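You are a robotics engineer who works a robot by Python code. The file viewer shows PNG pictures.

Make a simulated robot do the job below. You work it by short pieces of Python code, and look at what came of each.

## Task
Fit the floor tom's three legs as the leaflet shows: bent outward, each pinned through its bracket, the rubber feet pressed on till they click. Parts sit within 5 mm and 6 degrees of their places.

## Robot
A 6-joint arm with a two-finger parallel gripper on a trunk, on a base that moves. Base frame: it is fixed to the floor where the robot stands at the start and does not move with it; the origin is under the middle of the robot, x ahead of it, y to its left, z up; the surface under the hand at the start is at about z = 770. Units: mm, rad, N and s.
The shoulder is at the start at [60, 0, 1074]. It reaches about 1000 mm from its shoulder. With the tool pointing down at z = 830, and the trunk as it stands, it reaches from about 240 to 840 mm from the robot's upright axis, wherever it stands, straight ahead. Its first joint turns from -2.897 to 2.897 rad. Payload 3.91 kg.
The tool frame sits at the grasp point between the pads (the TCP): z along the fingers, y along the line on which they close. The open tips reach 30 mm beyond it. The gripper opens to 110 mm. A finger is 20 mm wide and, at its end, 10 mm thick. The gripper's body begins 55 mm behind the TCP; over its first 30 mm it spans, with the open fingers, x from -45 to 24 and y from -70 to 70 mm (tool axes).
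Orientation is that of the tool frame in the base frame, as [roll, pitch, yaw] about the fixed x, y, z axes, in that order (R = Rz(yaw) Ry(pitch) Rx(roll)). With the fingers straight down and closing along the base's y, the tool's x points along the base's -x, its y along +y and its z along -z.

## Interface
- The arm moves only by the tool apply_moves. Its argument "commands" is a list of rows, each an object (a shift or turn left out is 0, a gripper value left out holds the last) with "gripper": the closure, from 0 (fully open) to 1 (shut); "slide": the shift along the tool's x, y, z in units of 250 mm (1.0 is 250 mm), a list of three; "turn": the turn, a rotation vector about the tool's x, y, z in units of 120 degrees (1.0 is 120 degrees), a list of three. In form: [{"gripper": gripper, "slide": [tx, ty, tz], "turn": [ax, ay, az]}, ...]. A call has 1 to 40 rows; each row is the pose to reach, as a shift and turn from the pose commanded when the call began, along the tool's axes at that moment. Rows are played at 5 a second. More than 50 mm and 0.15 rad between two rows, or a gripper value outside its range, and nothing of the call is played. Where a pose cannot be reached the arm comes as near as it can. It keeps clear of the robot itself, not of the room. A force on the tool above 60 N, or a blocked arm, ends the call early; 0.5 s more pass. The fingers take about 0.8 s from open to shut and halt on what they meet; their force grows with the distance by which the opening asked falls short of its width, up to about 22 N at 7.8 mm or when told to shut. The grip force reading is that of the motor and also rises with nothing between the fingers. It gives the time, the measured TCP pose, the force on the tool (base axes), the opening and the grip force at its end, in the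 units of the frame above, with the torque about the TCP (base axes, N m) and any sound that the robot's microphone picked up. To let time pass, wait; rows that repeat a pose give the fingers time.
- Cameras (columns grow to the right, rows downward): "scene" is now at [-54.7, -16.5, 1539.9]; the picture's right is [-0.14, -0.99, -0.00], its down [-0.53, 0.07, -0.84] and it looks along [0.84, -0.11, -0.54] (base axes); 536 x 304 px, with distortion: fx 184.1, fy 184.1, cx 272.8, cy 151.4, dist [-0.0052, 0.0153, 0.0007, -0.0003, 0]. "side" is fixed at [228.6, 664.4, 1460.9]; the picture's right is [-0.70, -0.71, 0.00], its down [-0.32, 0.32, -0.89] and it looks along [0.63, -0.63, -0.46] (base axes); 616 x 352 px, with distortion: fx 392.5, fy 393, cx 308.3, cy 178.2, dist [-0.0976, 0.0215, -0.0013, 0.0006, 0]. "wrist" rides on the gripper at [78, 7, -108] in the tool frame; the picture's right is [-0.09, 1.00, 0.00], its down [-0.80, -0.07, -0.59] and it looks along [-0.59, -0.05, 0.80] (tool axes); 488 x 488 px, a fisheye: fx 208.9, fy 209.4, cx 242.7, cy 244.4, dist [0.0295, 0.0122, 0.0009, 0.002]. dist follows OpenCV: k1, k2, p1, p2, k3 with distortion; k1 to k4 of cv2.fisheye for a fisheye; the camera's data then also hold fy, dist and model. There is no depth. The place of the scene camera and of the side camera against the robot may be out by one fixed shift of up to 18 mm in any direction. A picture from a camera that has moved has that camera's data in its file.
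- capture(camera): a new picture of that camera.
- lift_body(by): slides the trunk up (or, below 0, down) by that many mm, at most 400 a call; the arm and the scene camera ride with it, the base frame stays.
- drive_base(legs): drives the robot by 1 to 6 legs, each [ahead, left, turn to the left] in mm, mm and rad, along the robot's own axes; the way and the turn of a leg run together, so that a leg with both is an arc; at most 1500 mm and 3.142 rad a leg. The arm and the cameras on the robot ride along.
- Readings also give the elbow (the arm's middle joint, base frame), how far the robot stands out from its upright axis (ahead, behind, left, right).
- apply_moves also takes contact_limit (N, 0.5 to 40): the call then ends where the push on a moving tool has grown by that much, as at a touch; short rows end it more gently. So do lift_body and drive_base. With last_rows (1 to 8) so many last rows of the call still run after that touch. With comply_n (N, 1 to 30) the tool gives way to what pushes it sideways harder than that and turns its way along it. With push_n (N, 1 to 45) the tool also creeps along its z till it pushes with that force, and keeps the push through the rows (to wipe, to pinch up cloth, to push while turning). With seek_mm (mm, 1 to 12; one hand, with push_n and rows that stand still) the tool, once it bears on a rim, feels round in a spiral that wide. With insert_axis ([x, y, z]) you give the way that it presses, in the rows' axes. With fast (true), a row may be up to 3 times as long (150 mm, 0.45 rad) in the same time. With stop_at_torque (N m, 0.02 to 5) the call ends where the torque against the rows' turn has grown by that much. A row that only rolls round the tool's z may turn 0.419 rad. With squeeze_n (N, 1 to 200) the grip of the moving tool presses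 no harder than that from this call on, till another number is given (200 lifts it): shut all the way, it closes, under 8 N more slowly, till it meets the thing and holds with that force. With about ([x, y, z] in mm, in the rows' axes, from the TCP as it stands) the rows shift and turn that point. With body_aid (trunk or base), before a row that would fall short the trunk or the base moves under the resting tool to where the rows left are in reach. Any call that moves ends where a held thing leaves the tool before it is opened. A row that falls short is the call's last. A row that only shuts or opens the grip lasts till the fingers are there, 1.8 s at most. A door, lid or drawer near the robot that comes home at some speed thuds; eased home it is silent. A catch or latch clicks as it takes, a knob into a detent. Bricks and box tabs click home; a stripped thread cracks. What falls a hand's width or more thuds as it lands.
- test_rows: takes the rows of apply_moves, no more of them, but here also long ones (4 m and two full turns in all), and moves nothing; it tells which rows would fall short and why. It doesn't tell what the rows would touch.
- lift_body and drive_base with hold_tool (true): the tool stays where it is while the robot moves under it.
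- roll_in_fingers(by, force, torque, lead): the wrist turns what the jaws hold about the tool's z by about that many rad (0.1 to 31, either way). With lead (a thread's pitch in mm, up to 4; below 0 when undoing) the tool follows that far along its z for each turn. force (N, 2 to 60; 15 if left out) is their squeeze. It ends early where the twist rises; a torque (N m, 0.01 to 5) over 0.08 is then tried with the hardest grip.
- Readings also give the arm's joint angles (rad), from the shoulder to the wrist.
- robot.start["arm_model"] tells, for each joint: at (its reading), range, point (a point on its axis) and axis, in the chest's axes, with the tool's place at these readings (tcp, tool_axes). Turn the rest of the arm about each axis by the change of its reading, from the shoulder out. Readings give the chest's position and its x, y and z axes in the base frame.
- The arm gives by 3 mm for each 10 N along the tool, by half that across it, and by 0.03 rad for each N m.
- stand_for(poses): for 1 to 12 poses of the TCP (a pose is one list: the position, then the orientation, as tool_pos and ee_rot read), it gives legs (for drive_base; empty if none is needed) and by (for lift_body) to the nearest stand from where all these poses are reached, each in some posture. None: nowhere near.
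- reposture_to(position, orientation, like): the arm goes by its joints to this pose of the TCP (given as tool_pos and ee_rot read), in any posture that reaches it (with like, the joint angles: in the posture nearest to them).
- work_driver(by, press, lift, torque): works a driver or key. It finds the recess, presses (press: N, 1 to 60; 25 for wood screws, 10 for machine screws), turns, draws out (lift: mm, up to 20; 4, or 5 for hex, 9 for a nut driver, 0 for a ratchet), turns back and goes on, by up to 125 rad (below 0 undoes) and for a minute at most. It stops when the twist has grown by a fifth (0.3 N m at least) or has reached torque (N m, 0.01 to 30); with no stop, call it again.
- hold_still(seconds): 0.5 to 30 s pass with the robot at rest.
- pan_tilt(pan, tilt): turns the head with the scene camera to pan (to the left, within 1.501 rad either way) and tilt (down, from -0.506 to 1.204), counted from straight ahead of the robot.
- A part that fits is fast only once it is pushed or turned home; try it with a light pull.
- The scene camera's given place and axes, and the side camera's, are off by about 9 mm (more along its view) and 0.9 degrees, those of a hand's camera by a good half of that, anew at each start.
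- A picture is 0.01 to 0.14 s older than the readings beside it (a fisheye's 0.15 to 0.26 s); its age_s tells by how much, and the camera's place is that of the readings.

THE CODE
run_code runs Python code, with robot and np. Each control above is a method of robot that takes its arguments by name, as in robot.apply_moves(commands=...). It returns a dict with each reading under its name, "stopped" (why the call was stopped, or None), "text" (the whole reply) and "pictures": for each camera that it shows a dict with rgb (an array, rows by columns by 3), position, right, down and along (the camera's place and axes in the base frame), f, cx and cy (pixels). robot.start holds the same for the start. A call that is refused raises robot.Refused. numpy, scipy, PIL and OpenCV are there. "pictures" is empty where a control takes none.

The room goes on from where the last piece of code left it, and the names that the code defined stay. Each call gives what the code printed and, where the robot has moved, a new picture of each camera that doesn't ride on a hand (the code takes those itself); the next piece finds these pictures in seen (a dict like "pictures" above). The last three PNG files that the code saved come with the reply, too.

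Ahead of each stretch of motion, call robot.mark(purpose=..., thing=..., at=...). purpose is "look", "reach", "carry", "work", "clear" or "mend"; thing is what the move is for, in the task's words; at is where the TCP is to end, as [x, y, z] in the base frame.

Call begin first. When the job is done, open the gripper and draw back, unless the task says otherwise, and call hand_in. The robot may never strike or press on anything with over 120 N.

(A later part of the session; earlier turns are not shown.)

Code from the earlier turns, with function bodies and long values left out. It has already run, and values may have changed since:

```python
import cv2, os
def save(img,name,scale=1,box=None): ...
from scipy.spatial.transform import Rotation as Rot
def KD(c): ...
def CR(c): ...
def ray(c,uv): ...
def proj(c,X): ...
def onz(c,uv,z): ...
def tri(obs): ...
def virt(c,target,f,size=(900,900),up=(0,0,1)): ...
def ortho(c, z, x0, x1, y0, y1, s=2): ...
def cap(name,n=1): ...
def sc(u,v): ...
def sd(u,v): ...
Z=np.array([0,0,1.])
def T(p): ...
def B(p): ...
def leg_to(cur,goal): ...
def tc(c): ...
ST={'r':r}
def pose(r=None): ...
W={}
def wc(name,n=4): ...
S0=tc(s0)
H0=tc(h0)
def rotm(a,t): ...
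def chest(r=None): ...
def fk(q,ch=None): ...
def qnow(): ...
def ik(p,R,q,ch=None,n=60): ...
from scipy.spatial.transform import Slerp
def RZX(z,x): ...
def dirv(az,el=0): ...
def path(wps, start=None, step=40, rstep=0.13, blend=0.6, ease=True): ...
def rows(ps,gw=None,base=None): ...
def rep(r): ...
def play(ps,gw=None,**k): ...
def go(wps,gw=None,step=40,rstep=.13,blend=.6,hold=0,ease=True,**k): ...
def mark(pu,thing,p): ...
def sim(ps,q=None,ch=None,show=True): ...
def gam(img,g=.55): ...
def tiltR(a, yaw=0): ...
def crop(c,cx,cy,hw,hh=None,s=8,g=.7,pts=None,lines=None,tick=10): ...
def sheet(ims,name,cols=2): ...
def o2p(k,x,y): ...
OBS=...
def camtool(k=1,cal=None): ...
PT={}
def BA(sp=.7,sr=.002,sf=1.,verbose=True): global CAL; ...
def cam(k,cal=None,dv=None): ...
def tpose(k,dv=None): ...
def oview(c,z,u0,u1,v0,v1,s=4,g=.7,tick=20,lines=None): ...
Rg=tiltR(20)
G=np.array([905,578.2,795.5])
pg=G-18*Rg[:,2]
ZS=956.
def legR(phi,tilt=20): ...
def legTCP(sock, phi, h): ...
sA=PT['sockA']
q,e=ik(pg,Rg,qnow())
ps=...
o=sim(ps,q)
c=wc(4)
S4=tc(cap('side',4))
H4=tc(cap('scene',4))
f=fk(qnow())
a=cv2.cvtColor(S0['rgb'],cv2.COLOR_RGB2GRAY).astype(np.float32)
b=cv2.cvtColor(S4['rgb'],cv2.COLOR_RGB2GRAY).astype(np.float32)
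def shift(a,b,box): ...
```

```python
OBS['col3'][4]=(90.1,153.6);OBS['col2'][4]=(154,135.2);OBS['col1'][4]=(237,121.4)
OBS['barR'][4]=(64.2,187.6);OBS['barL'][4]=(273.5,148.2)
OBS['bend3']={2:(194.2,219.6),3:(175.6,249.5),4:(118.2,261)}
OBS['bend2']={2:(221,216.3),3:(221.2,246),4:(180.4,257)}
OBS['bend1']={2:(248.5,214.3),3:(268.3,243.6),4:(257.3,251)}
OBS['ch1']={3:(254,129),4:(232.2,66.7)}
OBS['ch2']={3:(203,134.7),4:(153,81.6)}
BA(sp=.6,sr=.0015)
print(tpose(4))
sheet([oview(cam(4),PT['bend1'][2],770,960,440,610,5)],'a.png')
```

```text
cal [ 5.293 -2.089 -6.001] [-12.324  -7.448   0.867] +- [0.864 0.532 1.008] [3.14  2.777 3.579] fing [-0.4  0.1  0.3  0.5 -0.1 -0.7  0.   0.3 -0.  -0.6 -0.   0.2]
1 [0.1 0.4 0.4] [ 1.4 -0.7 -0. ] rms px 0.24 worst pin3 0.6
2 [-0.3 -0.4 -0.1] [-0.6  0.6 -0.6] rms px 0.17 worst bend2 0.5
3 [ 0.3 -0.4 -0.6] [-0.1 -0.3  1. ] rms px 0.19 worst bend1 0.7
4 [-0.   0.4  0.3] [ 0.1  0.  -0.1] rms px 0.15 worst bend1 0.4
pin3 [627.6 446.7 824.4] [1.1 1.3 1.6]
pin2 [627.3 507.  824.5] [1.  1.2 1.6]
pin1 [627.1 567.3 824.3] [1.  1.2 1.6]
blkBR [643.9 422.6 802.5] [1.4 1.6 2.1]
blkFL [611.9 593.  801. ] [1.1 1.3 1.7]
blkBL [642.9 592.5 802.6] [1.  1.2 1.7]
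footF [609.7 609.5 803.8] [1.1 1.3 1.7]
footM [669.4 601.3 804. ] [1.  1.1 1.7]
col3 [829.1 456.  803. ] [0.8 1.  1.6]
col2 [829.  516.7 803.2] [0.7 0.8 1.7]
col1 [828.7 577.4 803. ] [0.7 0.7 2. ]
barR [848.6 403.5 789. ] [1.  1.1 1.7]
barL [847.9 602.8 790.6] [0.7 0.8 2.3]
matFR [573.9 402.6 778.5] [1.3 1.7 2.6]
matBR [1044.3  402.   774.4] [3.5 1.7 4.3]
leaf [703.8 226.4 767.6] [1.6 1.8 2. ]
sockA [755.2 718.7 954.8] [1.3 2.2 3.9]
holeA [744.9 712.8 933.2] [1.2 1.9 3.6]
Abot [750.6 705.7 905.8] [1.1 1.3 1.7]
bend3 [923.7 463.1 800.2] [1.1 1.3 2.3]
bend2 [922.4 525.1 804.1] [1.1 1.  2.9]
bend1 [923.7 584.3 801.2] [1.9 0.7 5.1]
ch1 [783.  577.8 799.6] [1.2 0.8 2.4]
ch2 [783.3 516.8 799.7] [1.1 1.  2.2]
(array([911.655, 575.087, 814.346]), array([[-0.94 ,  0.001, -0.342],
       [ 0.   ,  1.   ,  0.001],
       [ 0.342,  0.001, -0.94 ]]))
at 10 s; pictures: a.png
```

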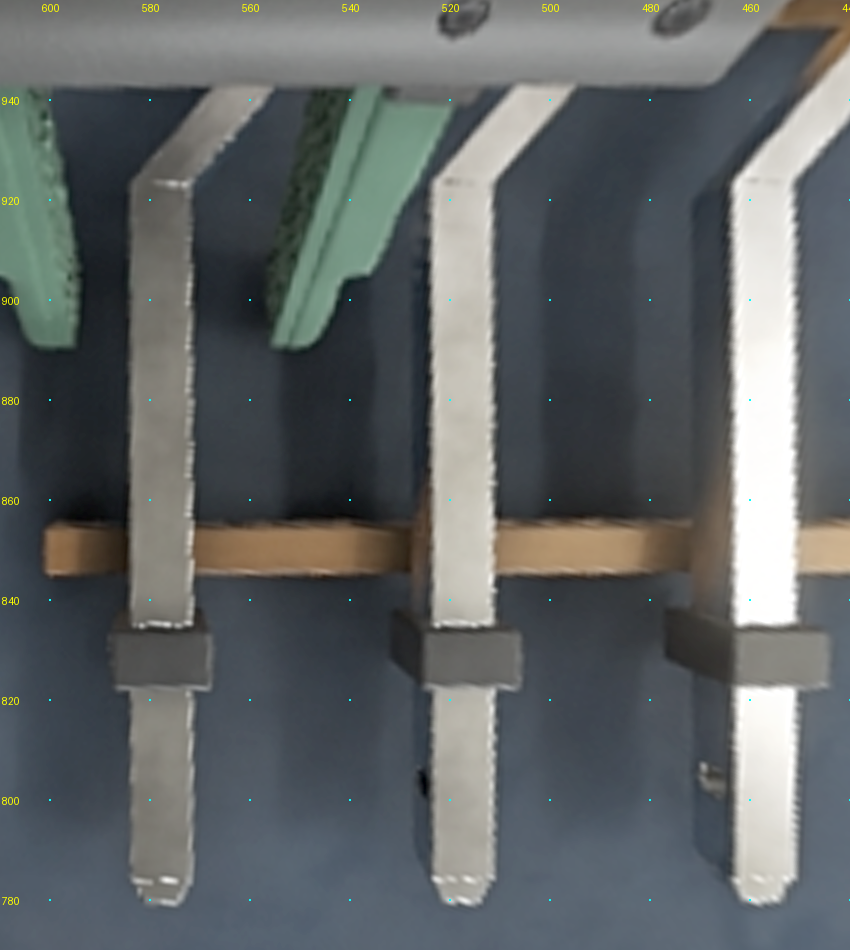

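```python
ST['cmd']=(np.array([910.8,578.1,811.5]),Rg)
def cmd(): return ST['cmd']
def play(ps,gw=None,**k):
    r=robot.apply_moves(commands=rows(ps,gw,cmd()),**k); rep(r)
    p,R=pose(); e=p-ps[-1][0]; er=Rot.from_matrix(R@ps[-1][1].T).as_rotvec()
    print('  err',e.round(1),(er*1000).round(0))
    ST['cmd']=(p,R) if (r['stopped'] or any(a in k for a in('push_n','comply_n'))) else ps[-1]
    return r
def plan(wps,**k): return path(wps,start=cmd(),**k)
def go(wps,gw=None,step=40,rstep=.13,blend=.6,hold=0,ease=True,**k):
    ps=plan(wps,step=step,rstep=rstep,blend=blend,ease=ease); ps+= [ps[-1]]*hold
    return play(ps,gw,**k)
ENV=dict(c=np.array([883,795.]),phi=210.8,legs=[],feet=[])
def dseg(X,a,b):
    a=np.array(a,float);b=np.array(b,float);t=np.clip((X-a)@(b-a)/((b-a)@(b-a)),0,1);return np.linalg.norm(X-a-t[:,None]*(b-a),axis=1)
def dbox(X,lo,hi):
    d=np.maximum(np.array(lo)-X,X-np.array(hi)); return np.linalg.norm(np.maximum(d,0),axis=1)+np.minimum(d.max(1),0)
def sdf(X,E):
    c=np.r_[E['c'],0]; o={}
    d=np.c_[np.linalg.norm(X[:,:2]-c[:2],axis=1)-125,X[:,2]-1024]; o['drum']=np.linalg.norm(np.maximum(d,0),axis=1)+np.minimum(d.max(1),0)
    o['lug']=np.min([dseg(X,c+134*dirv(E['phi']+30+60*i)+z0*Z,c+134*dirv(E['phi']+30+60*i)+z1*Z)-8 for i in range(6) for z0,z1 in((790,850),(955,1012))],0)
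    for n,a in zip('ABC',(0,-120,120)):
        r_=dirv(E['phi']+a); Y=(X-c)@np.c_[r_,np.cross(Z,r_),Z]
        o['br'+n]=dbox(Y,(110,-13,908),(162,13,958))
        if n in E['legs']: o['leg'+n]=np.min([dseg(Y,(149.5,0,958),(149.5,0,1058)),dseg(Y,(149.5,0,1058),(184.5,0,1095)),dseg(Y,(184.5,0,1095),(184.5,0,1142)),dseg(Y,(149.5,0,960),(149.5,0,962))-4],0)-8
        if n in E['feet']: o['foot'+n]=dseg(Y,(184.5,0,1135),(184.5,0,1150))-14
    o['wallL']=1048-X[:,1];o['wallB']=1183-X[:,0];o['table']=np.minimum(dbox(X,(460,-260,0),(1183,1040,771)),dbox(X,(573,402,0),(1045,1005,782)))
    o['leaflet']=dbox(X,(510,-200,770),(710,230,1060)); o['pins']=dbox(X,(605,420,770),(645,595,830))
    return o
def grid(lo,hi,s=9):
    return np.array(np.meshgrid(*[np.linspace(a,b,max(2,int((b-a)/s)+1)) for a,b in zip(lo,hi)])).reshape(3,-1).T
BODY=np.r_[grid((-30,-70,-100),(24,70,-55),12),grid((-45,-60,-100),(-30,60,-55),12)]
def parts(q,gw,ch=None):
    p,R,pts,ax=fk(q,ch); L=lambda a,b,n=12:np.linspace(a,b,n)
    f=grid((-10,gw/2,-55),(10,gw/2+15,5),7); f=np.r_[f,grid((-10,gw/2,5),(10,gw/2+10,30),7)]
    return dict(upper=(L(pts[1],pts[2]),60),elbow=(L(pts[2],pts[3],4),80),fore=(L(pts[3],pts[4]+65*ax[4]),45),wrist=(np.r_[L(pts[4],pts[4]+50*R[:,2],4)],52),
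      flange=(L(p-135*R[:,2],p-110*R[:,2],3),38),body=(p+BODY@R.T,0),cam=(p+np.array([[92,5,-124.],[70,5,-124]])@R.T,24),fing=(p+np.r_[f,f*[1,-1,1]]@R.T,0))
def clear(Q,gw,E=None,ch=None,lim=45,extra=None):
    E=E or ENV; best={}
    for i,q in enumerate(np.atleast_2d(Q)):
        P_=parts(q[:6],gw[i] if isinstance(gw,(list,np.ndarray)) else gw,ch)
        if extra is not None:
            p,R=fk(q[:6],ch)[:2]; P_['held']=(p+extra[0]@R.T,extra[1])
        for n,(X,rad) in P_.items():
            for m,d in sdf(X,E).items():
                dd=d.min()-rad
                if dd<best.get((n,m),(lim,))[0]: best[(n,m)]=(round(dd),i)
    print('  clear:',', '.join(f'{a}-{b} {d}@{i}' for (a,b),(d,i) in sorted(best.items(),key=lambda t:t[1][0])))
clear(qnow(),42)
r=play([(np.array([911,574.3,815]),Rg)],gw=0)
c=wc(5); save(c['rgb'],'w.png',2)
```

```text
clear: fore-lug -12@0, fore-drum -8@0, fing-table 0@0, elbow-lug 23@0, body-drum 26@0, body-lug 27@0, elbow-drum 29@0, wrist-lug 45@0
stopped None | p [912.2 576.6 814.9] z [-0.345  0.002 -0.939] x [-0.939 -0.003  0.345] | F [ 0.1  0.7 -0.4] M [ 0.04 -0.03 -0.01] | grip 11.7 22.0 | q [-0.086  1.522  0.286  0.028  1.681  0.079]
  > joints allow a turn about the tool's z of: [2.793, -2.967]
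  > the forearm leant on something, up to 11 N
  err [ 1.2  2.3 -0.1] [3. 3. 2.]
at 11 s; pictures: scene, side, w.png
```

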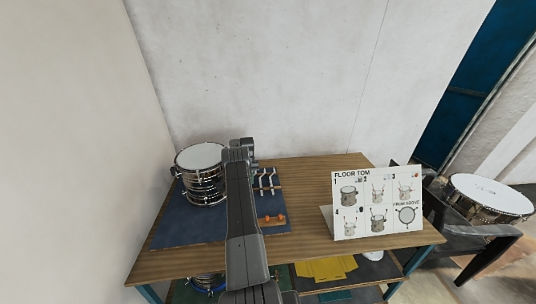

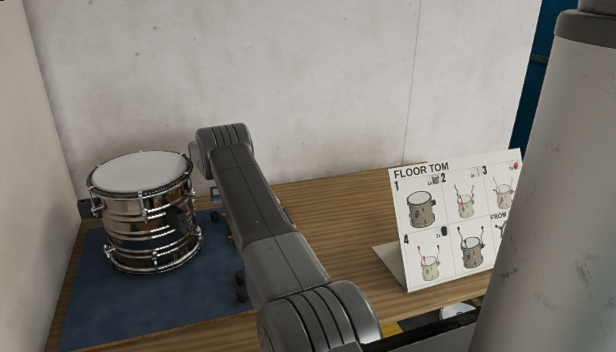

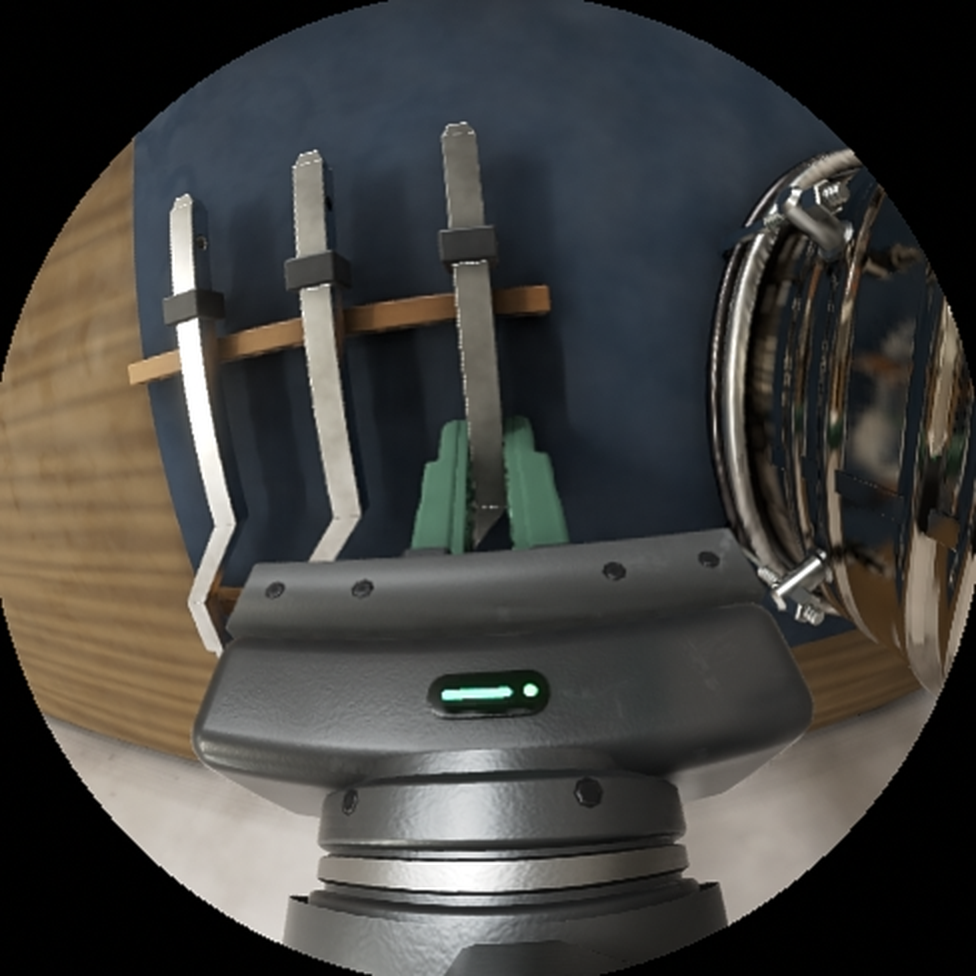

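```python
def wc(name,n=4):
    c=tc(cap('wrist',n)); p,R=pose(); c['tp'],c['tR']=p,R; c['gw']=ST['r']['grip_width']; c['q']=qnow(); c['cmd']=cmd(); c['ch']=chest(); W[name]=c; return c
pg=np.array([911.5,575,815])
LEGP=(np.r_[np.linspace((783,575,797),(924,575,797),12),np.linspace((924,575,797),(961,540,797),4),np.linspace((961,540,797),(1010,540,797),4)]-pg)@Rg
ZS=958.
def legTCP(sock,phi,h,dz=19):
    R=legR(phi); return np.array([sock[0],sock[1],ZS+81.5+h])-dz*R[:,2],R
def mid(R0,R1,t): return Slerp([0,1],Rot.from_matrix([R0,R1]))(t).as_matrix()
goal=legTCP(sA,211,100)
ps=plan([((905,555,865),Rg),((880,545,960),mid(Rg,goal[1],.1)),((770,610,1125),mid(Rg,goal[1],.6)),goal]); o=sim(ps); clear(o,12,extra=(LEGP,8))
print(robot.test_rows(commands=rows(ps,0,cmd()))['text'])
```

```text
[[-0.08  1.49  0.32  0.02  1.68  0.07  0.  ]
 [-0.06  1.31  0.51 -0.    1.62  0.09  0.  ]
 [-0.08  1.09  0.77 -0.06  1.46  0.21  0.  ]
 [-0.14  0.88  1.06 -0.19  1.21  0.46  0.  ]
 [-0.23  0.71  1.29 -0.39  1.05  0.79  0.  ]
 [-0.33  0.58  1.47 -0.65  1.    1.19  0.  ]
 [-0.45  0.56  1.56 -0.92  1.06  1.61  0.  ]
 [-0.57  0.62  1.57 -1.1   1.22  1.96  0.  ]
 [-0.67  0.7   1.53 -1.2   1.42  2.2   0.  ]] [-0.68  0.72  1.51 -1.21  1.46  2.24  0.  ] max e 0.0001 max dq [0.06 0.11 0.15 0.14 0.13 0.21]
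  clear: fore-lug -2@0, fore-drum 1@0, fing-table 16@0, held-drum 16@17, held-table 22@0, body-drum 33@0, elbow-lug 35@0, body-lug 39@0, elbow-drum 40@0
every row is in reach
at 11 s; pictures: scene, side
```

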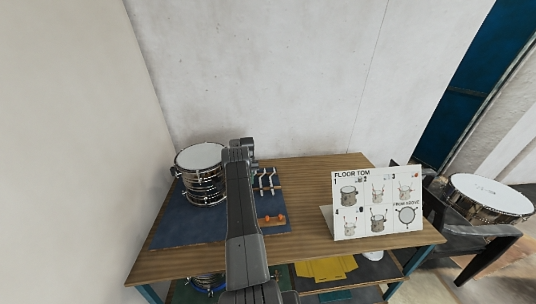

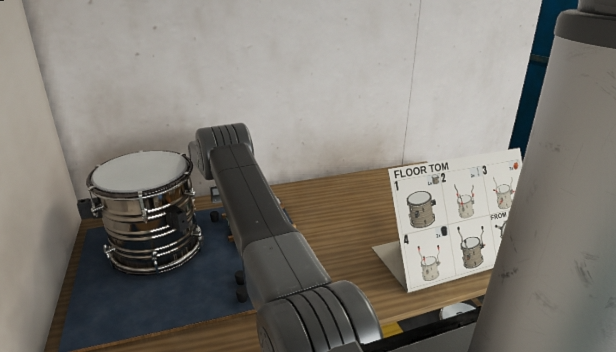

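```python
mark('carry','leg',legTCP(sA,211,0)[0])
r=play(ps,0)
c=wc(6); save(c['rgb'],'w.png',2)
print(fk(qnow())[:2],cmd(),chest())
```

```text
stopped None | p [ 744.7  733.6 1147.5] z [ 0.486 -0.803 -0.345] x [-0.178  0.295 -0.939] | F [-0.6 -1.1 -1.9] M [ 0.04 -0.    0.02] | grip 11.7 21.6 | q [-0.682  0.716  1.511 -1.211  1.459  2.232]
  > joints allow a turn about the tool's z of: [0.698, -5.236]
  err [-1.1 -0.3  1.5] [3. 1. 3.]
(array([ 744.333,  734.264, 1147.945]), array([[-0.178,  0.856,  0.485],
       [ 0.295,  0.517, -0.804],
       [-0.939, -0.   , -0.344]])) (array([ 745.817,  733.874, 1145.998]), array([[-0.176,  0.857,  0.484],
       [ 0.293,  0.515, -0.805],
       [-0.94 ,  0.   , -0.342]])) (array([ 152.978,  580.065, 1072.9  ]), array([[ 1.   ,  0.005,  0.001],
       [-0.005,  1.   ,  0.001],
       [-0.001, -0.001,  1.   ]]))
at 16 s; pictures: scene, side, w.png
```

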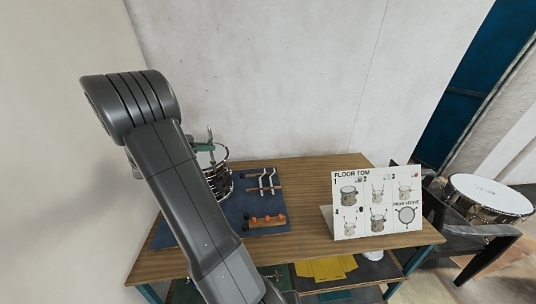

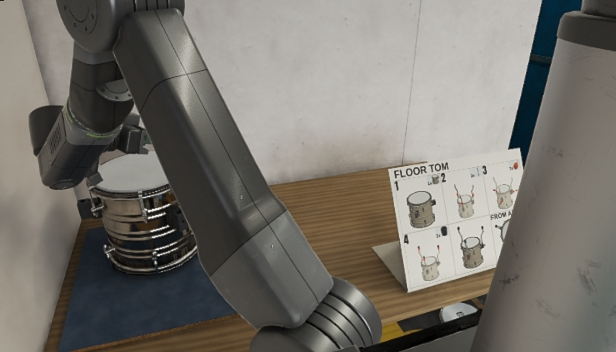

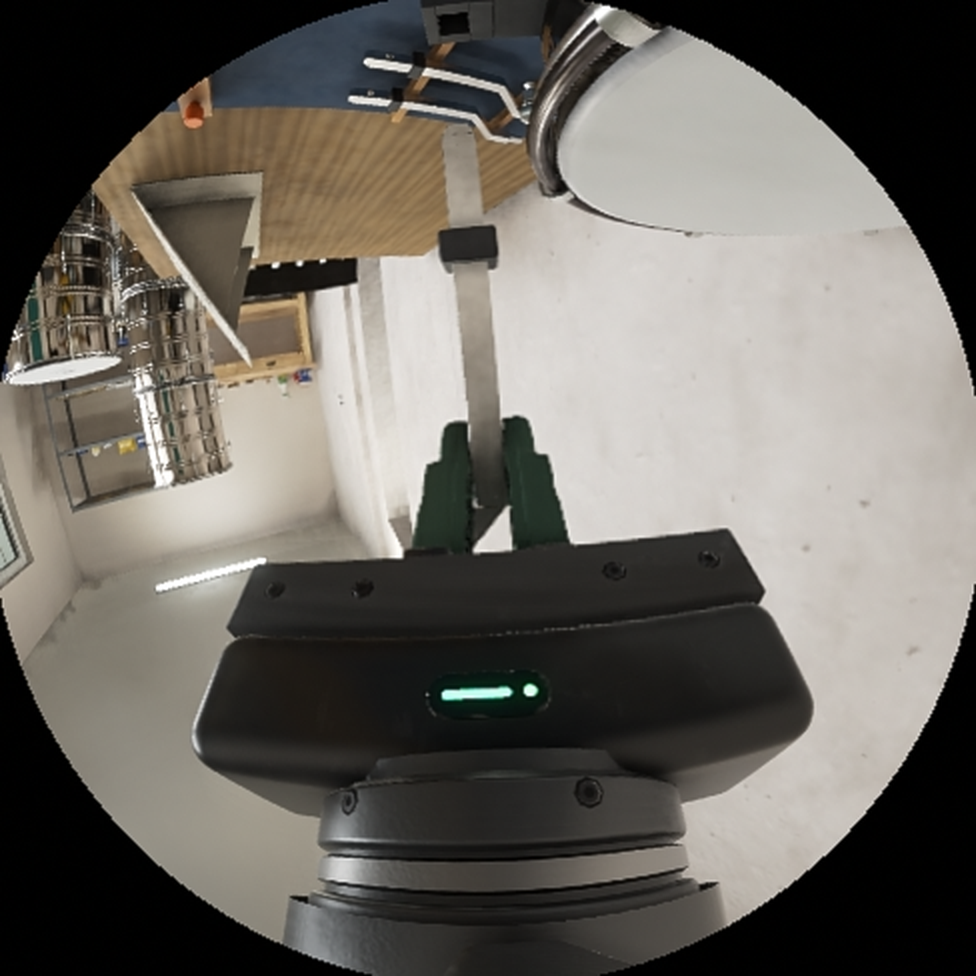

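```python
r=go([legTCP(sA,211,58)],0,step=25)
c=wc(7); print(fk(qnow())[:2])
sheet([crop(W[6],230,40,40,40,9,.5),crop(W[7],230,60,40,40,9,.5),crop(W[6],150,60,70,50,5),crop(W[7],150,80,70,50,5)],'a.png')
save(c['rgb'],'w.png',2)
```

```text
stopped None | p [ 744.3  735.2 1104.6] z [ 0.486 -0.803 -0.345] x [-0.178  0.295 -0.939] | F [-0.3 -0.6 -1.8] M [0.03 0.01 0.01] | grip 11.7 21.5 | q [-0.684  0.778  1.545 -1.222  1.428  2.327]
  > joints allow a turn about the tool's z of: [0.698, -5.236]
  err [-1.5  1.3  0.6] [3. 1. 3.]
(array([ 743.548,  735.746, 1105.47 ]), array([[-0.174,  0.857,  0.485],
       [ 0.296,  0.516, -0.804],
       [-0.939,  0.003, -0.343]]))
at 17 s; pictures: scene, side, a.png, w.png
```

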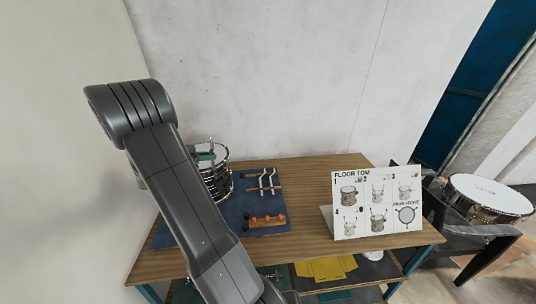

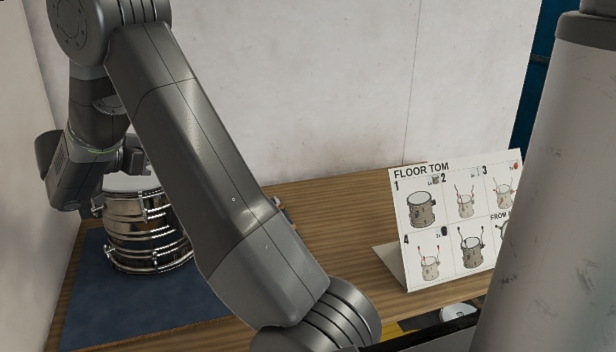

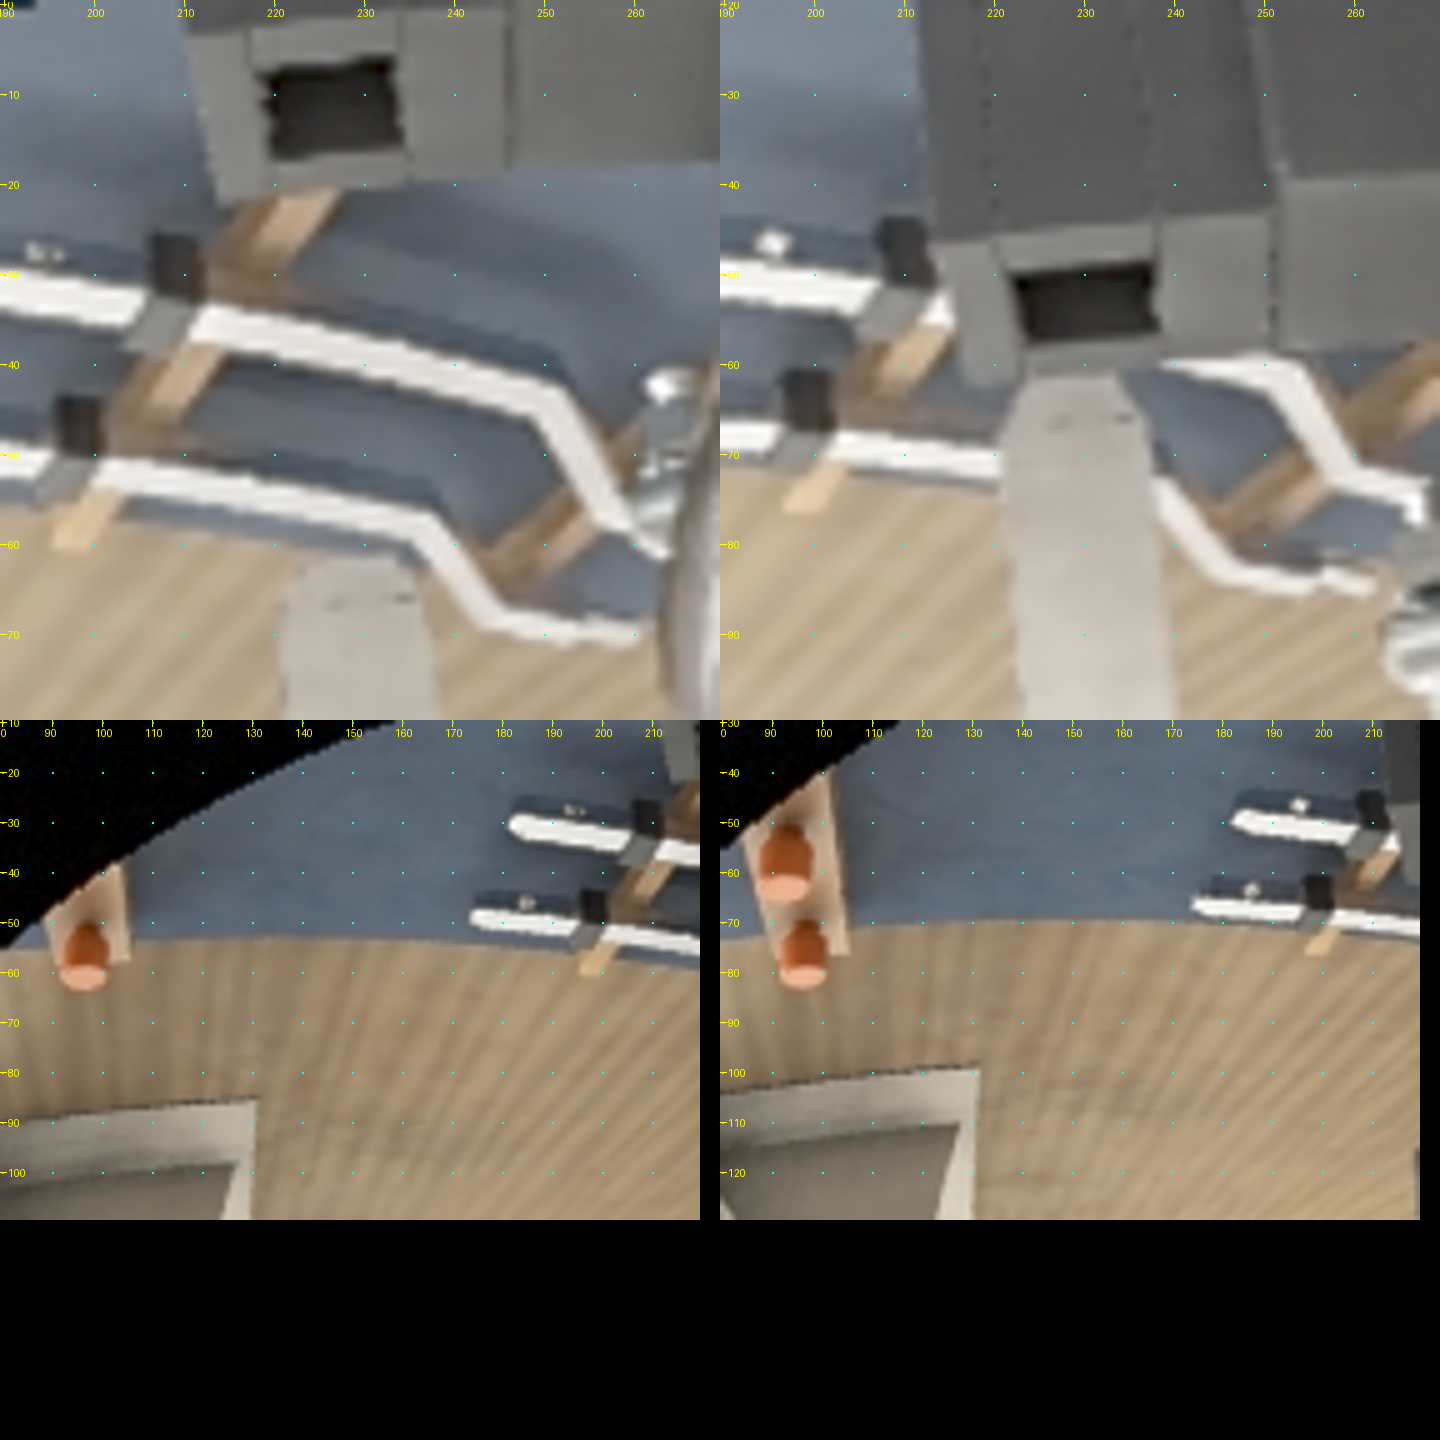

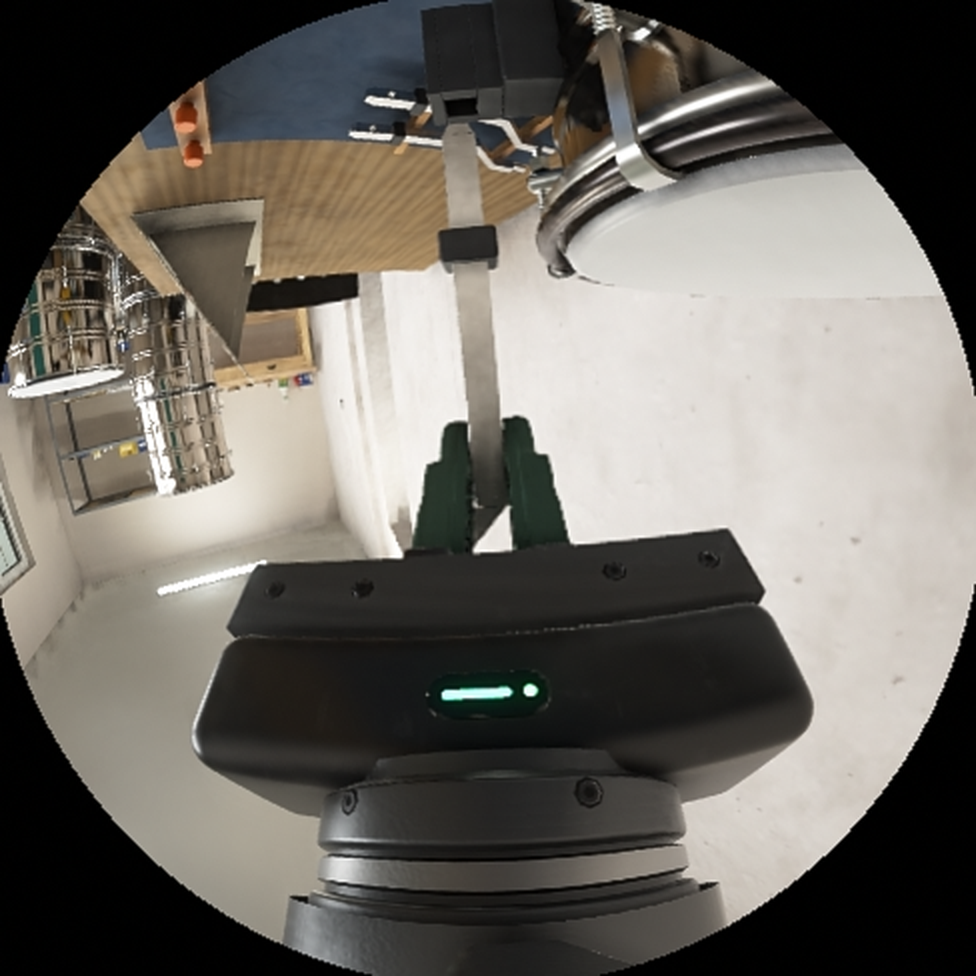

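```python
k6=np.array([(218,6.8),(233.5,5.6),(234.3,16.2),(219.6,17.4)]);k7=np.array([(221.8,49.8),(237.6,48.4),(238.2,56.6),(223.4,57.8)])
def ctr(k,uv,z): return tuple(proj(cam(k),onz(cam(k),uv,z).mean(0))[0])
OBS['sockA'][6]=ctr(6,k6,957);OBS['sockA'][7]=ctr(7,k7,957)
OBS['pin3'].update({6:(96,61),7:(96.2,81)});OBS['pin2'][7]=(92.3,63)
OBS['blkBR'].update({6:(105.7,57.6),7:(105.6,76.3)})
OBS['leaf'].update({6:(130.9,85.3),7:(131.7,98.5)})
OBS['col2'].update({6:(207.9,35.8),7:(208.4,54.3)});OBS['col3'].update({6:(197.2,52.5),7:(198.2,69.4)})
OBS['barR'].update({6:(197.3,60.4),7:(198.3,76.5)})
OBS['bend2'].update({6:(251.7,42.6),7:(253.6,60)});OBS['bend3'].update({6:(237.8,56.6)})
BA(sp=.7,sr=.0015,verbose=['sock','col','ch','mat','leaf','pin','hole','Abot','bend'])
zs=PT['sockA'][2]
for k,uv in((6,k6),(7,k7)):
    X=onz(cam(k),uv,zs); print(X,[ (np.linalg.norm(X[i]-X[i-1]).round(1),np.degrees(np.arctan2(*(X[i]-X[i-1])[1::-1])).round(1)) for i in range(4)])
p4,R4=tpose(4); ztop=np.mean([PT['ch1'][2],PT['ch2'][2],PT['col1'][2]-3.5,PT['col2'][2]-3.5]); print('ztop',ztop)
ct=camtool()
def legface(uv): # pixel -> tool-frame point on the leg's face
    d=ray(ct,uv)[0]; n=R4.T@Z; t=((ztop-p4[2])-n@ct['position'])/(n@d); return ct['position']+t*d-6*n
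tipT=legface((228.9,66.4)); topT=legface((242.2,207))
p7,R7=tpose(7); print('tip',p7+R7@tipT,'top',p7+R7@topT,'sock',PT['sockA'],tipT,topT)
```

```text
cal [ 6.925 -2.279 -8.932] [-13.659  -7.642   2.457] +- [0.739 0.52  0.682] [1.596 2.407 1.928] fing [ 1.2  0.2 -0.7  0.5  1.3 -1.  -0.9 -0.1  0.8 -0.5 -0.3  0.3]
1 [0.3 0.5 0.5] [ 1.2 -1.3 -0.1] rms px 0.24 worst pin3 0.6
2 [ 0.5 -0.6  0.3] [-0.7 -0.1 -1. ] rms px 0.18 worst sockA 0.4
3 [ 0.1 -0.6 -0.7] [ 0.2 -0.2  0.9] rms px 0.2 worst bend1 0.7
4 [-0.3  0.3  0.7] [-0.   0.2  0.1] rms px 0.18 worst bend2 0.4
6 [-0.2  0.  -0.3] [ 0.3  0.6 -0.2] rms px 0.17 worst col2 0.3
7 [-0.4  0.3 -0.6] [0.5 0.1 0.2] rms px 0.19 worst col2 0.5
pin3 [626.7 447.  827.9] [0.7 0.9 1. ]
pin2 [626.7 507.4 827.8] [0.8 0.8 0.9]
pin1 [626.5 567.6 827.6] [0.9 0.7 1.3]
col3 [828.3 456.4 807.4] [0.5 0.8 1.1]
col2 [828.3 516.9 808.1] [0.6 0.7 1.1]
col1 [828.  577.3 807.1] [0.6 0.6 1.7]
matFR [573.  403.1 781.5] [1.  1.1 2.4]
matBR [1043.1  401.7  778.1] [3.4 1.6 4.2]
leaf [702.5 226.4 769.7] [0.8 1.5 1.5]
sockA [755.6 719.9 956.4] [0.6 0.8 0.6]
holeA [744.4 712.7 936.8] [1.1 1.8 3.3]
Abot [750.1 705.7 909.1] [1.  1.3 1.4]
bend3 [922.4 463.4 804.9] [0.8 1.1 1.7]
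bend2 [921.8 524.4 806.5] [0.8 0.8 1.4]
bend1 [922.8 584.  805.3] [1.9 0.7 5. ]
ch1 [782.7 577.7 804.1] [1.1 0.6 2.1]
ch2 [782.9 517.  804.2] [1.  0.9 1.9]
[[746.76  722.675 956.379]
 [757.616 728.498 956.379]
 [764.377 717.211 956.379]
 [753.421 711.241 956.379]] [(np.float64(13.2), np.float64(120.2)), (np.float64(12.3), np.float64(28.2)), (np.float64(13.2), np.float64(-59.1)), (np.float64(12.5), np.float64(-151.4))]
[[747.448 721.998 956.379]
 [757.94  727.842 956.379]
 [764.181 717.521 956.379]
 [753.616 711.816 956.379]] [(np.float64(11.9), np.float64(121.2)), (np.float64(12.0), np.float64(29.1)), (np.float64(12.1), np.float64(-58.8)), (np.float64(12.0), np.float64(-151.6))]
ztop 804.150957473694
tip [752.272 722.209 974.91 ] top [ 752.44   721.905 1081.629] sock [755.595 719.856 956.379] [115.789   0.375  59.785] [15.491  0.467 23.323]
at 17 s; pictures: none, as the robot has not moved
```

```python
p,R=cmd(); R=rotm(Z,np.radians(-.7))@R; p1=p+[3.3,-2.1,-8]
ps=[(p1,R)]+[(p1-Z*d,R) for d in np.linspace(5,53,11)]
r=play(ps,0,contact_limit=9)
c=wc(8); save(c['rgb'],'w.png',2)
```

```text
stopped stopped in row 12: the force on the tool changed by as much as was asked; the commanded pose now lies on the row's line, as far along as the tool got | p [ 748.5  732.4 1045.7] z [ 0.476 -0.81  -0.344] x [-0.175  0.296 -0.939] | F [ 0.1 -0.9  0.2] M [-0.01 -0.07 -0.03] | grip 11.7 22.3 | q [-0.67   0.881  1.562 -1.244  1.386  2.436]
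  > joints allow a turn about the tool's z of: [0.524, -5.411]
  > stopped in row 12: the force on the tool changed by as much as was asked; the commanded pose now lies on the row's line, as far along as the tool got
  err [-0.6  0.6  2.7] [1. 2. 3.]
at 20 s; pictures: scene, side, w.png
```

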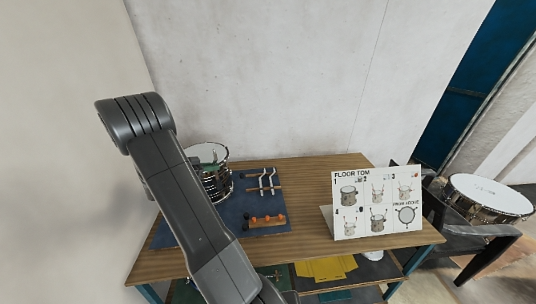

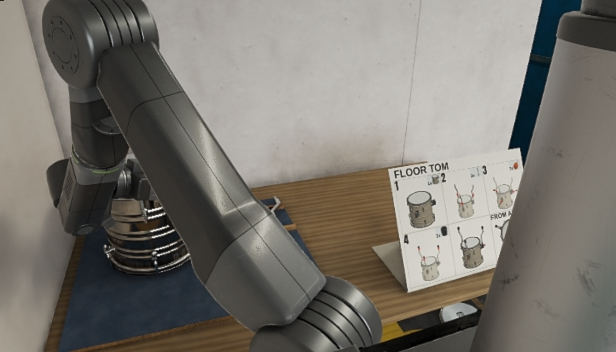

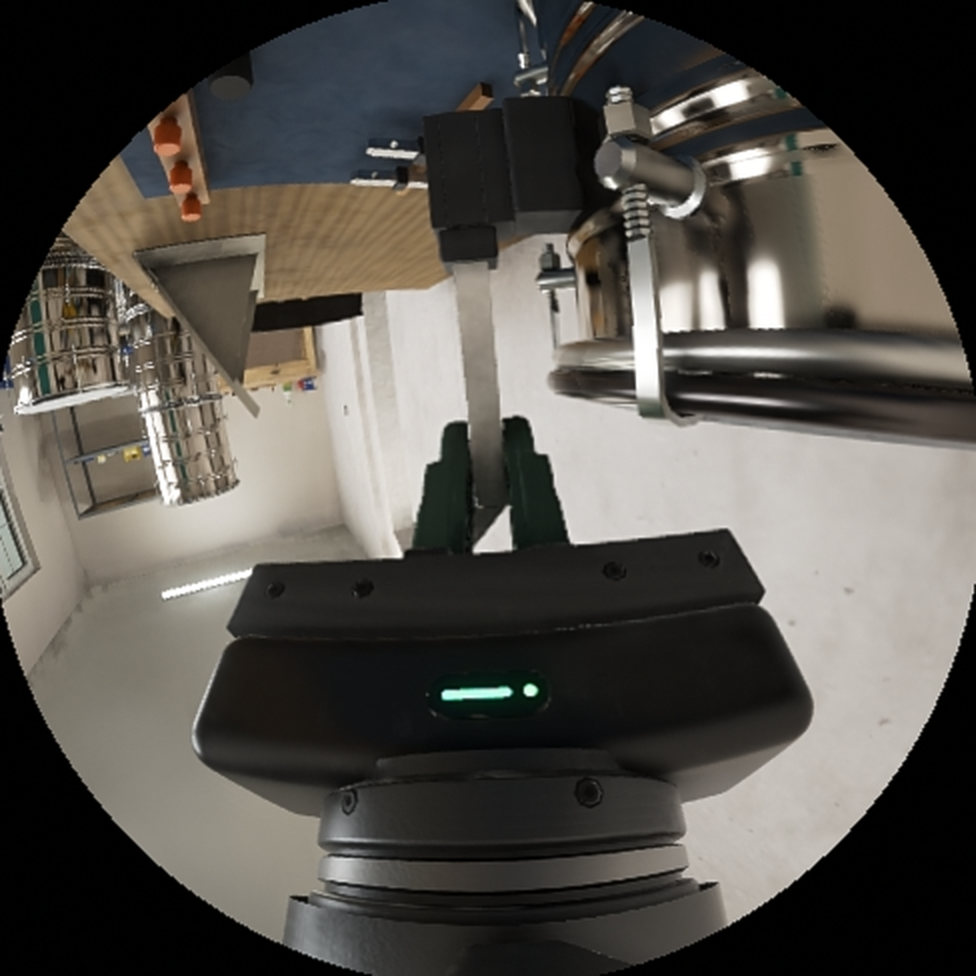

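```python
ST['cmd']=(np.r_[ps[-1][0][:2],1045.2],ps[-1][1])
ENV.update(c=np.array([884,795.3]),phi=210.4,legs=['A'])
pA,RA=cmd()
pg2=np.array([911.5,517,817.])
ps=plan([(pA-50*RA[:,2],RA),((700,755,1150),mid(RA,Rg,.1)),((735,680,1215),mid(RA,Rg,.35)),((840,540,1060),mid(RA,Rg,.8)),((906,517,875),Rg),(pg2,Rg)])
o=sim(ps); clear(o,40); print(len(ps))
```

```text
[[-0.7   0.88  1.55 -1.22  1.41  2.43  0.  ]
 [-0.76  0.77  1.56 -1.14  1.44  2.31  0.  ]
 [-0.73  0.59  1.57 -1.04  1.38  2.02  0.  ]
 [-0.61  0.48  1.49 -0.87  1.28  1.63  0.  ]
 [-0.47  0.48  1.39 -0.65  1.23  1.23  0.  ]
 [-0.31  0.58  1.28 -0.43  1.2   0.87  0.  ]
 [-0.18  0.73  1.11 -0.23  1.28  0.52  0.  ]
 [-0.08  0.91  0.9  -0.11  1.43  0.27  0.  ]
 [-0.04  1.1   0.72 -0.05  1.52  0.14  0.  ]
 [-0.02  1.33  0.46 -0.01  1.65  0.04  0.  ]
 [-0.01  1.51  0.27  0.    1.71  0.    0.  ]] [-0.01  1.54  0.25  0.    1.7   0.    0.  ] max e 0.0001 max dq [0.08 0.12 0.14 0.11 0.08 0.21]
  clear: fing-table 3@21, fing-drum 7@0, fing-legA 10@0, body-drum 23@0, elbow-legA 28@18, fing-lug 32@0, body-lug 33@0, fore-drum 44@21, elbow-lug 45@21
22
at 20 s; pictures: none, as the robot has not moved
```

```python
mark('clear','leg',pA-50*RA[:,2])
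r=play([cmd()],38)
mark('reach','leg',pg2)
r=play(ps,38)
c=wc(9); save(c['rgb'],'w.png',2)
sheet([oview(cam(9),804.2,770,960,440,580,4)],'a.png'); print(tpose(9)[0])
```

```text
stopped None | p [ 748.4  730.9 1045.6] z [ 0.475 -0.811 -0.342] x [-0.175  0.293 -0.94 ] | F [ 0.8 -0.5 -0.5] M [0.   0.02 0.02] | grip 37.7 0.0 | q [-0.67   0.881  1.562 -1.244  1.386  2.436]
  > mean force: [0.01, -0.2, 0.11]
  > joints allow a turn about the tool's z of: [0.524, -5.411]
  err [-0.8 -0.9  0.4] [-2.  2.  2.]
stopped None | p [908.3 516.  819.2] z [-0.343 -0.    -0.939] x [-0.939 -0.005  0.343] | F [-0.6  0.1 -0.2] M [-0.04  0.   -0.01] | grip 37.7 0.0 | q [-0.009  1.522  0.281  0.     1.686 -0.003]
  > joints allow a turn about the tool's z of: [2.967, -2.967]
  err [-3.2 -1.   2.2] [1. 1. 5.]
[908.669 516.224 818.9  ]
at 27 s; pictures: scene, side, w.png, a.png
```

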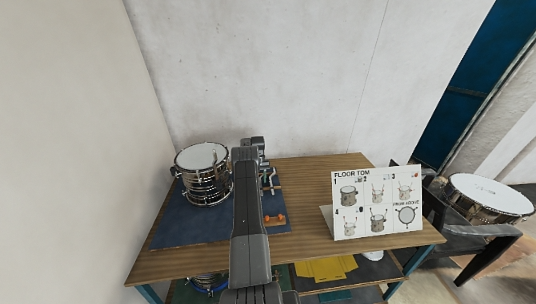

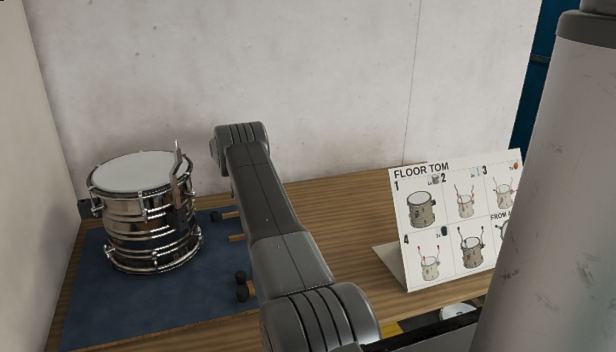

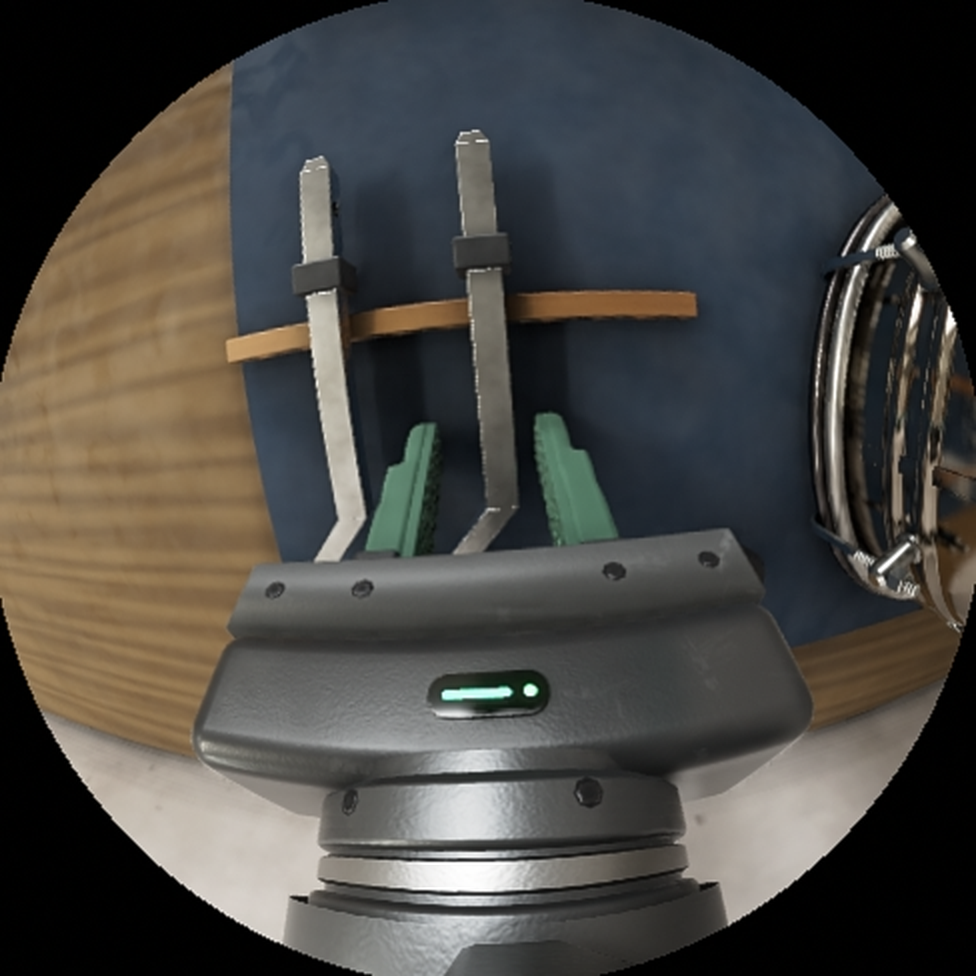

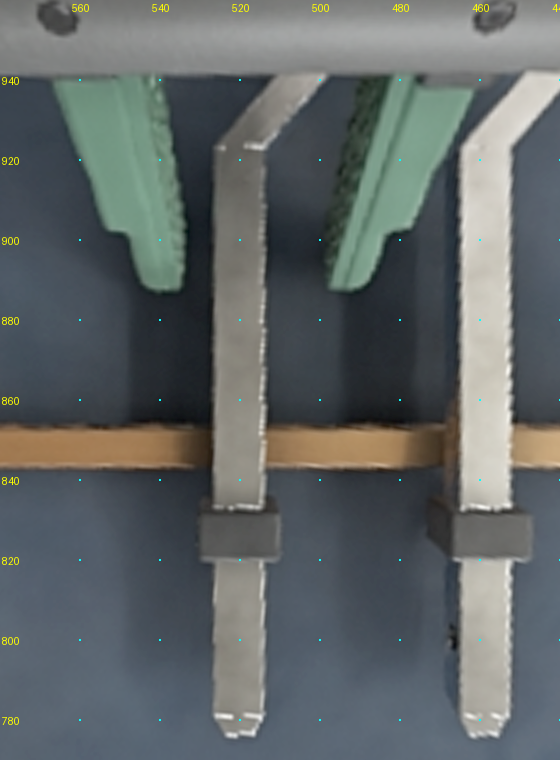

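```python
def ov(k,u,v_,z): return tuple(proj(cam(k),[u,v_,z])[0])
add={'col2':ov(9,825.8,520.1,804.2),'col3':ov(9,826.3,456.9,804.2),'ch2':ov(9,781,520.3,804.2),'bend2':ov(9,923.3,526.3,804.2),'bend3':ov(9,923.3,465,804.2),'barL':(348.2,151.7),'barR':(113.2,175.5)}
for n,uv in add.items(): OBS[n][9]=uv
BA(sp=1.1,sr=.0015,verbose=['sock','col','ch'])
print(tpose(9)[0],fk(qnow())[0],chest()[0],tpose(4)[0])
d=np.array([911.5,PT['col2'][1],815.6])-tpose(9)[0]; print(d)
assert np.linalg.norm(d)<7
r=play([(cmd()[0]+d,Rg)],0)
c=wc(10); sheet([crop(W[5],235,160,30,110,4),crop(W[10],235,160,30,110,4)],'a.png')
```

```text
cal [ 6.407 -2.413 -8.168] [-14.403  -6.862   1.558] +- [0.778 0.554 0.754] [1.826 2.735 2.265] fing [ 0.7  0.2 -0.5  0.5  0.8 -0.9 -0.7  0.   0.5 -0.5 -0.2  0.3]
1 [1.1 1.2 0.7] [ 0.9 -1.3 -0.1] rms px 0.24 worst pin3 0.6
2 [ 0.6 -0.6  0.6] [-0.3  0.  -1.2] rms px 0.18 worst col3 0.4
3 [-0.1 -0.3 -0.2] [0.3 0.1 0.7] rms px 0.25 worst bend2 0.8
4 [-0.7  0.7  2. ] [ 0.2  0.1 -0.2] rms px 0.16 worst bend1 0.4
6 [-0.3  0.2 -0.7] [ 0.3  0.5 -0.2] rms px 0.15 worst col2 0.3
7 [-0.5  0.6 -0.9] [ 0.4 -0.   0.2] rms px 0.17 worst col2 0.5
9 [ 0.  -2.1 -1.1] [-0.2  0.   0.8] rms px 0.17 worst col2 0.3
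col3 [828.2 457.1 808. ] [0.6 0.9 1.2]
col2 [828.1 517.7 809.1] [0.6 0.7 1.2]
col1 [827.8 577.7 807.9] [0.7 0.7 1.8]
sockA [755.6 719.8 956.5] [0.7 0.8 0.8]
ch1 [782.9 578.1 805.3] [1.2 0.7 2.2]
ch2 [783.3 518.  805.9] [0.8 0.8 1.5]
[908.712 514.077 817.763] [908.991 516.99  818.77 ] [ 153.761  578.888 1073.4  ] [910.956 575.347 816.025]
[ 2.788  3.663 -2.163]
stopped None | p [912.6 521.2 815.3] z [-0.345 -0.    -0.939] x [-0.939 -0.005  0.345] | F [ 1.2 -0.9  0.2] M [ 0.06  0.01 -0.01] | grip 11.7 21.8 | q [-0.014  1.539  0.251  0.003  1.702  0.003]
  > joints allow a turn about the tool's z of: [2.967, -2.967]
  err [-1.7  0.5  0.5] [1. 3. 5.]
at 27 s; pictures: scene, side, a.png
```

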